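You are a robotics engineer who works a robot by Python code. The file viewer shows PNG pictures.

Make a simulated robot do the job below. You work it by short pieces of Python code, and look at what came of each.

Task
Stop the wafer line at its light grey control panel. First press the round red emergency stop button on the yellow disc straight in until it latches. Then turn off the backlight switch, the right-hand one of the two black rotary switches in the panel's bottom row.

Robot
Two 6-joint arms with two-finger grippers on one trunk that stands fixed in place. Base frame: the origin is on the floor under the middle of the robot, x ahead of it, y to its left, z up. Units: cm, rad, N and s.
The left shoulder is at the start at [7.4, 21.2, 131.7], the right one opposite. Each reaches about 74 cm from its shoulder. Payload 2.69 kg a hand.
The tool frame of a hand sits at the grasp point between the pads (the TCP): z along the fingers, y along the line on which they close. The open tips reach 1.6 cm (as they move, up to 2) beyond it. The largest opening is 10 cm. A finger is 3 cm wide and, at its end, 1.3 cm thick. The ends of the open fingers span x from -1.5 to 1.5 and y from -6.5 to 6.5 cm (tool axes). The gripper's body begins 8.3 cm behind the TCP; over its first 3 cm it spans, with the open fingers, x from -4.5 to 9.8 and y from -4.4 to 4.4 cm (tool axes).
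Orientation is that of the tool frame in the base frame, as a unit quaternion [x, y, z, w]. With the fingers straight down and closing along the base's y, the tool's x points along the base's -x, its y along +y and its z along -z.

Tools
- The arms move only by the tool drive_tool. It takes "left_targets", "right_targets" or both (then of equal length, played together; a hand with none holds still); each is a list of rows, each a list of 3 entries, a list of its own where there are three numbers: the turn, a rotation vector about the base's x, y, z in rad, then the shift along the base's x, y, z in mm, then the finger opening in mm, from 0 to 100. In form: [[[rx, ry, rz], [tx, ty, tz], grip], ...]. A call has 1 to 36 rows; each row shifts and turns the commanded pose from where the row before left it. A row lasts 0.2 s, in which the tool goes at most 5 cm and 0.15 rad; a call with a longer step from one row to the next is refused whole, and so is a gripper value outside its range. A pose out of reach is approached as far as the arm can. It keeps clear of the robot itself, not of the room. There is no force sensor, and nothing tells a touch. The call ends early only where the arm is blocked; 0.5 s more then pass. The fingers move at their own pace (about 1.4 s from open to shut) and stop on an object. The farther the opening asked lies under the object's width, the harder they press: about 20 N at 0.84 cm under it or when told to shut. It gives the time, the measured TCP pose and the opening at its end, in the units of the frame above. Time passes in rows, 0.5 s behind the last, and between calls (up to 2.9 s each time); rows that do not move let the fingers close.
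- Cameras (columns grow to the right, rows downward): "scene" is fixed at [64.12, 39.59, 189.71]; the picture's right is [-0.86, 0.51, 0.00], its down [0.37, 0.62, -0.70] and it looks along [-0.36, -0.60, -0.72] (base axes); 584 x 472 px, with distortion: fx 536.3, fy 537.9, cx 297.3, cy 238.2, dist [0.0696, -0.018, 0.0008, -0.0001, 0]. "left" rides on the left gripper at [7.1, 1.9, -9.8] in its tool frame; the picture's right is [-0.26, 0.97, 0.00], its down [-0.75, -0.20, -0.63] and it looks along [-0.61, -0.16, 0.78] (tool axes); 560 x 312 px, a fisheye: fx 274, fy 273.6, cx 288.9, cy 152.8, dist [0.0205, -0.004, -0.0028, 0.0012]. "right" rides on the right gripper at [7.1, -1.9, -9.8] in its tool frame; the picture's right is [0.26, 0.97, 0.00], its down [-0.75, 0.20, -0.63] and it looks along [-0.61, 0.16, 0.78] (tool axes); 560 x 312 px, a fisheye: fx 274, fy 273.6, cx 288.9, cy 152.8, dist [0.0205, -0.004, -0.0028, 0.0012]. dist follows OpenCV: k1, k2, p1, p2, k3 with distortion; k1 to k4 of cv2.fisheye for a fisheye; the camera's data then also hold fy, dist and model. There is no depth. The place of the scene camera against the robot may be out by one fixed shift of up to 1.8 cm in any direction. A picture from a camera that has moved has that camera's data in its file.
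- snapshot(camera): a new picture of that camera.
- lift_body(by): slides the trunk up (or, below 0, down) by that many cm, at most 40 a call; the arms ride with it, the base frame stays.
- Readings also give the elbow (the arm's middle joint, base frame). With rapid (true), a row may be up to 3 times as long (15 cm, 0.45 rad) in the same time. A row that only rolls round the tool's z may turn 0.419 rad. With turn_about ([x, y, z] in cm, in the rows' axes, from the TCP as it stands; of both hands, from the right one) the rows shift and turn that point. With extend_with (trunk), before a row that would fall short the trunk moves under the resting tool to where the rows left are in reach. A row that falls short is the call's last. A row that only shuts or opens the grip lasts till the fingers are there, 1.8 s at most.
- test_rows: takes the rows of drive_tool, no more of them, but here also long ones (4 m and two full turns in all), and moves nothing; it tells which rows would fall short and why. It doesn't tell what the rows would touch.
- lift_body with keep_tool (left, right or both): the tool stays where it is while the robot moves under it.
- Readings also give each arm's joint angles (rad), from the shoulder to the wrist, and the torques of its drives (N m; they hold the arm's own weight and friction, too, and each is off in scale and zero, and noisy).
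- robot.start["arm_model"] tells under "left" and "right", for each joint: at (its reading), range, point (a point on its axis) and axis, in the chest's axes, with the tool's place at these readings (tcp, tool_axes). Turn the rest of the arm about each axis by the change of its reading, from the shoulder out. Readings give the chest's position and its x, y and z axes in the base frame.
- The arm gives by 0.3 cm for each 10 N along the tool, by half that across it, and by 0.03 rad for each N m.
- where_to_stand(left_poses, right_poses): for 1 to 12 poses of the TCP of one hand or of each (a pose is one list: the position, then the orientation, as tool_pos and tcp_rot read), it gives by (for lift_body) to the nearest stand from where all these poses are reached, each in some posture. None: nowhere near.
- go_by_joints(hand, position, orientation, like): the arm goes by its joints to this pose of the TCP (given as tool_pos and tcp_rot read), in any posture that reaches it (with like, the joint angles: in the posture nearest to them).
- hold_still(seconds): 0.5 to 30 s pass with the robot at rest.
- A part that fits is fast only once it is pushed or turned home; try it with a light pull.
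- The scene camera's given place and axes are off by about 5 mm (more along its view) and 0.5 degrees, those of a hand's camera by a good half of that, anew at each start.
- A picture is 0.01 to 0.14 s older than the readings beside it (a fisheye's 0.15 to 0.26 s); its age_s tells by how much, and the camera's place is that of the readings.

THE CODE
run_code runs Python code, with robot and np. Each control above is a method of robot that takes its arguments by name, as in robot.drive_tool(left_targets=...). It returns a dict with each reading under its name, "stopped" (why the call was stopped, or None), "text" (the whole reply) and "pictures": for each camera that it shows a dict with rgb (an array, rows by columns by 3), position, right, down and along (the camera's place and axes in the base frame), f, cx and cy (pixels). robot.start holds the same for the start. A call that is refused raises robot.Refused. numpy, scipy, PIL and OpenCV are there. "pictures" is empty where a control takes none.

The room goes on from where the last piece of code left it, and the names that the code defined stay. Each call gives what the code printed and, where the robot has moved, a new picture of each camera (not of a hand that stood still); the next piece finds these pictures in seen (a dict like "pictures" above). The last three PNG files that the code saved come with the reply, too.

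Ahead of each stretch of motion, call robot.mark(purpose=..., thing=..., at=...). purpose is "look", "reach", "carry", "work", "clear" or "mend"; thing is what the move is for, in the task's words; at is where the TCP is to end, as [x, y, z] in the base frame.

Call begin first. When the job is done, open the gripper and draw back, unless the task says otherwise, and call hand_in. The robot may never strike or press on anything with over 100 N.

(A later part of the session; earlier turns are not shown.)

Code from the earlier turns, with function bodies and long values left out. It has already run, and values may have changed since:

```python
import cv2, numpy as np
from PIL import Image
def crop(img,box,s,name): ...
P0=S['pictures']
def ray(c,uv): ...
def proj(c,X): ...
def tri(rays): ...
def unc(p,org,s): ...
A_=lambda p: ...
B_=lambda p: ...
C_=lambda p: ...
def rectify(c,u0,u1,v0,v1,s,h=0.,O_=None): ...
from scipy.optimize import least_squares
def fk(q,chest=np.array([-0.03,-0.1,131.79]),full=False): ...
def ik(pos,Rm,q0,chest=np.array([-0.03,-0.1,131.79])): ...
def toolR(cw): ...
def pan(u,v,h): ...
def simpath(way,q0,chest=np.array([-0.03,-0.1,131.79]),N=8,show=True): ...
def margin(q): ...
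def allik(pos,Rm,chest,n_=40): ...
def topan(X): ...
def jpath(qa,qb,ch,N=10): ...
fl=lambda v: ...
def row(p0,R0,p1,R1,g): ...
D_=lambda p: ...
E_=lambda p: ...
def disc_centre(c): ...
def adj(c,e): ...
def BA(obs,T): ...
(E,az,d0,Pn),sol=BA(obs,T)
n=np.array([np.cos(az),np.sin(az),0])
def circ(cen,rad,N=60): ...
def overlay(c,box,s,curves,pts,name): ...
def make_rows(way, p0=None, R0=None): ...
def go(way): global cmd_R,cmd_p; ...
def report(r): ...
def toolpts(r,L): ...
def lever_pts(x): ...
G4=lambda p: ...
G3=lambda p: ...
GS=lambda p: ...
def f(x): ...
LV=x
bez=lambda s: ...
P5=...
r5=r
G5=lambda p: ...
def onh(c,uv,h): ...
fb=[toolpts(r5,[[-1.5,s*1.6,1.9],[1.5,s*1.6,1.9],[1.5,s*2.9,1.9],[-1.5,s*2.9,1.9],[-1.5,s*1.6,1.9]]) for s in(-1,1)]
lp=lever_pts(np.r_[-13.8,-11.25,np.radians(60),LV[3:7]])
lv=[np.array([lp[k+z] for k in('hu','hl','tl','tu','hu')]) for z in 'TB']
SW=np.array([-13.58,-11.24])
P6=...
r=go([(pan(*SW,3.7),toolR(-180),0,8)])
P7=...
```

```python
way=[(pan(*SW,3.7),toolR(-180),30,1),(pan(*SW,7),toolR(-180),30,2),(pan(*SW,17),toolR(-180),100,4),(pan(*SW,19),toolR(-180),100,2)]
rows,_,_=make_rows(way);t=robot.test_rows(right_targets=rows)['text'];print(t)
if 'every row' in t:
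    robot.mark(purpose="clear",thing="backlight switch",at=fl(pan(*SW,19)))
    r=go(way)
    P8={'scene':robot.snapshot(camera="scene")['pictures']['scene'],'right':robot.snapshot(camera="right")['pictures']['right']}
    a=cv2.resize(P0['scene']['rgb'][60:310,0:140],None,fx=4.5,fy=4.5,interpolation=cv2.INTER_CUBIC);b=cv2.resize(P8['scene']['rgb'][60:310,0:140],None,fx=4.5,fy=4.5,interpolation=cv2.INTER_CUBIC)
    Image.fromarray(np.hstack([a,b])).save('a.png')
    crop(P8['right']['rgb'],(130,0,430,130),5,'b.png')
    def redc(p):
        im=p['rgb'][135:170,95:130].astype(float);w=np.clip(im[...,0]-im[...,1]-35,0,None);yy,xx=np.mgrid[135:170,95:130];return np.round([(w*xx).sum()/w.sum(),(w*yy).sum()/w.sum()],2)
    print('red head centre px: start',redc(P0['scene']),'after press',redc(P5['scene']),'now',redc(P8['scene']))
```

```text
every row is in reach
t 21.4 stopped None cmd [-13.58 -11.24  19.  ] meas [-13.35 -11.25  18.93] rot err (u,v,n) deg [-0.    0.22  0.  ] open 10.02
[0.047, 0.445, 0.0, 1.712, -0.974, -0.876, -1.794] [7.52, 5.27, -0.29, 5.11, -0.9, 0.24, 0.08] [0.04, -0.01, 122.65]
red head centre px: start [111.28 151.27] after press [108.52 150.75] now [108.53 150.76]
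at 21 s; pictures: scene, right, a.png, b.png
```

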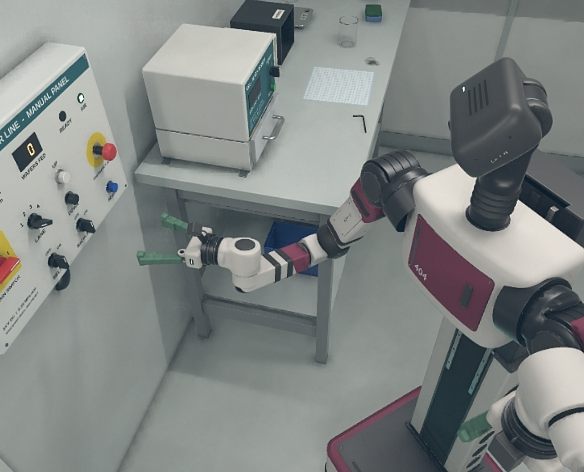

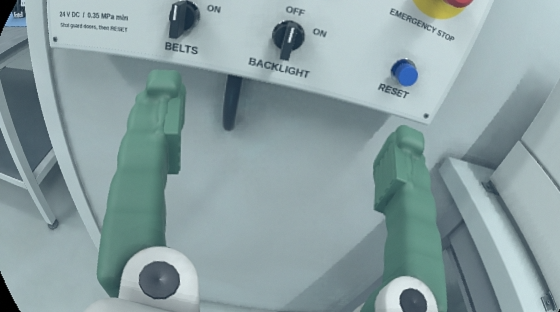

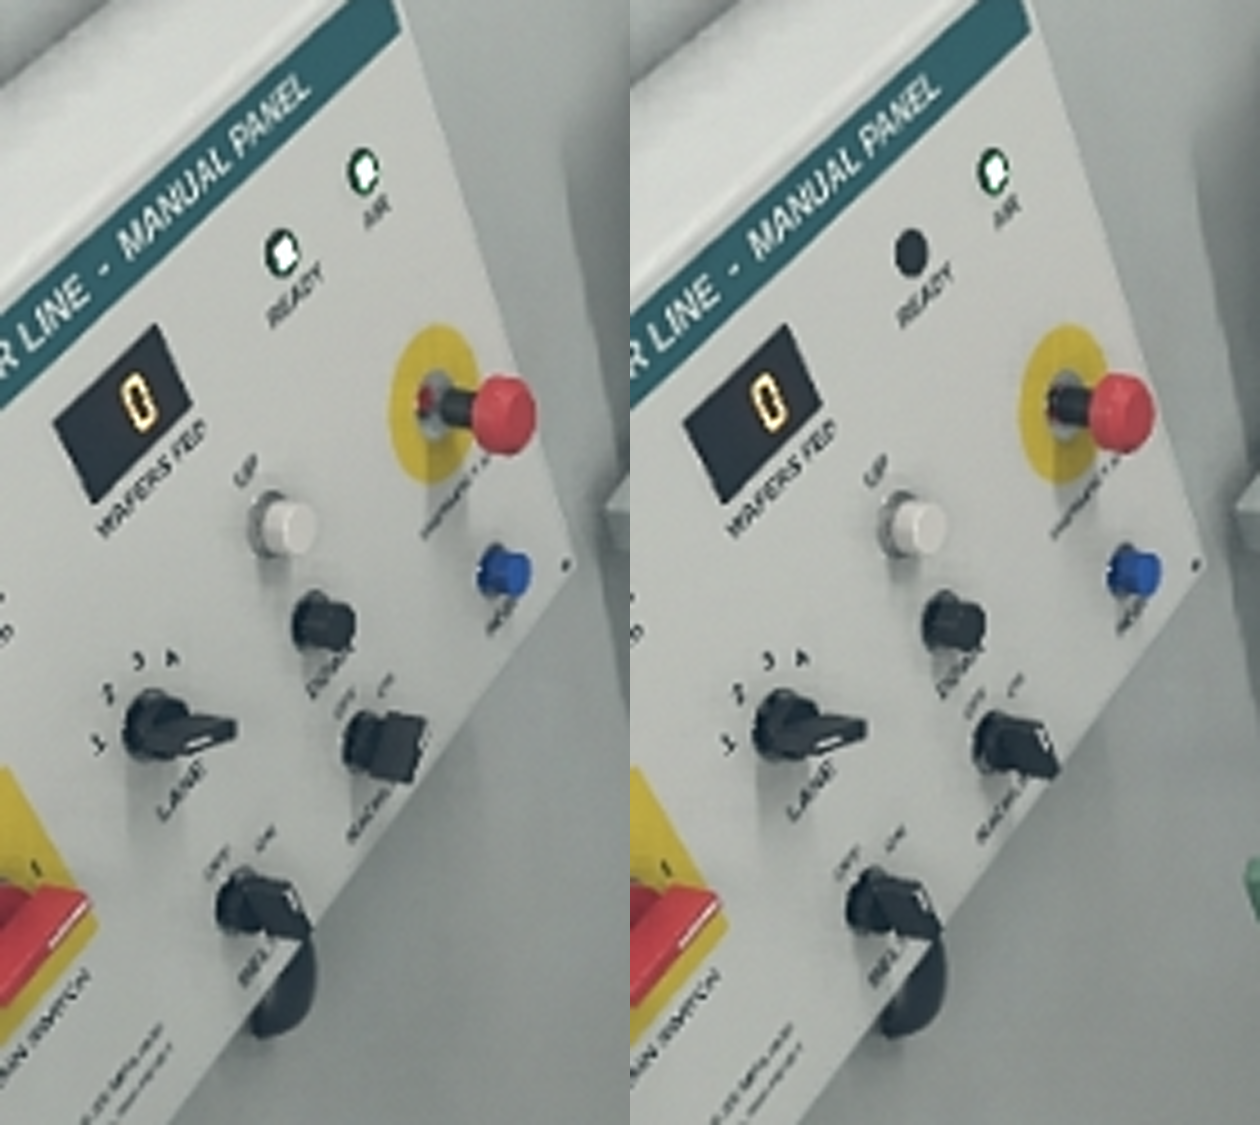

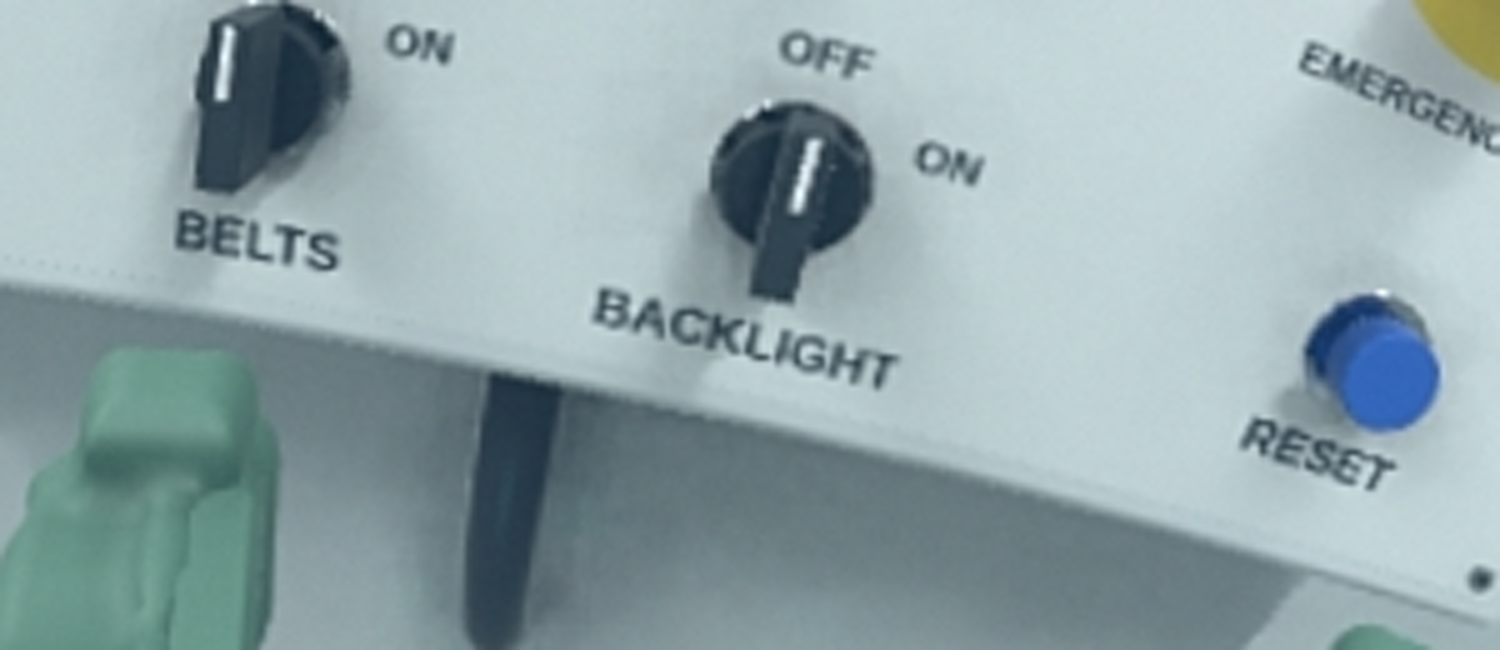

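Request:
hand_in()

```text
Handed in.
```

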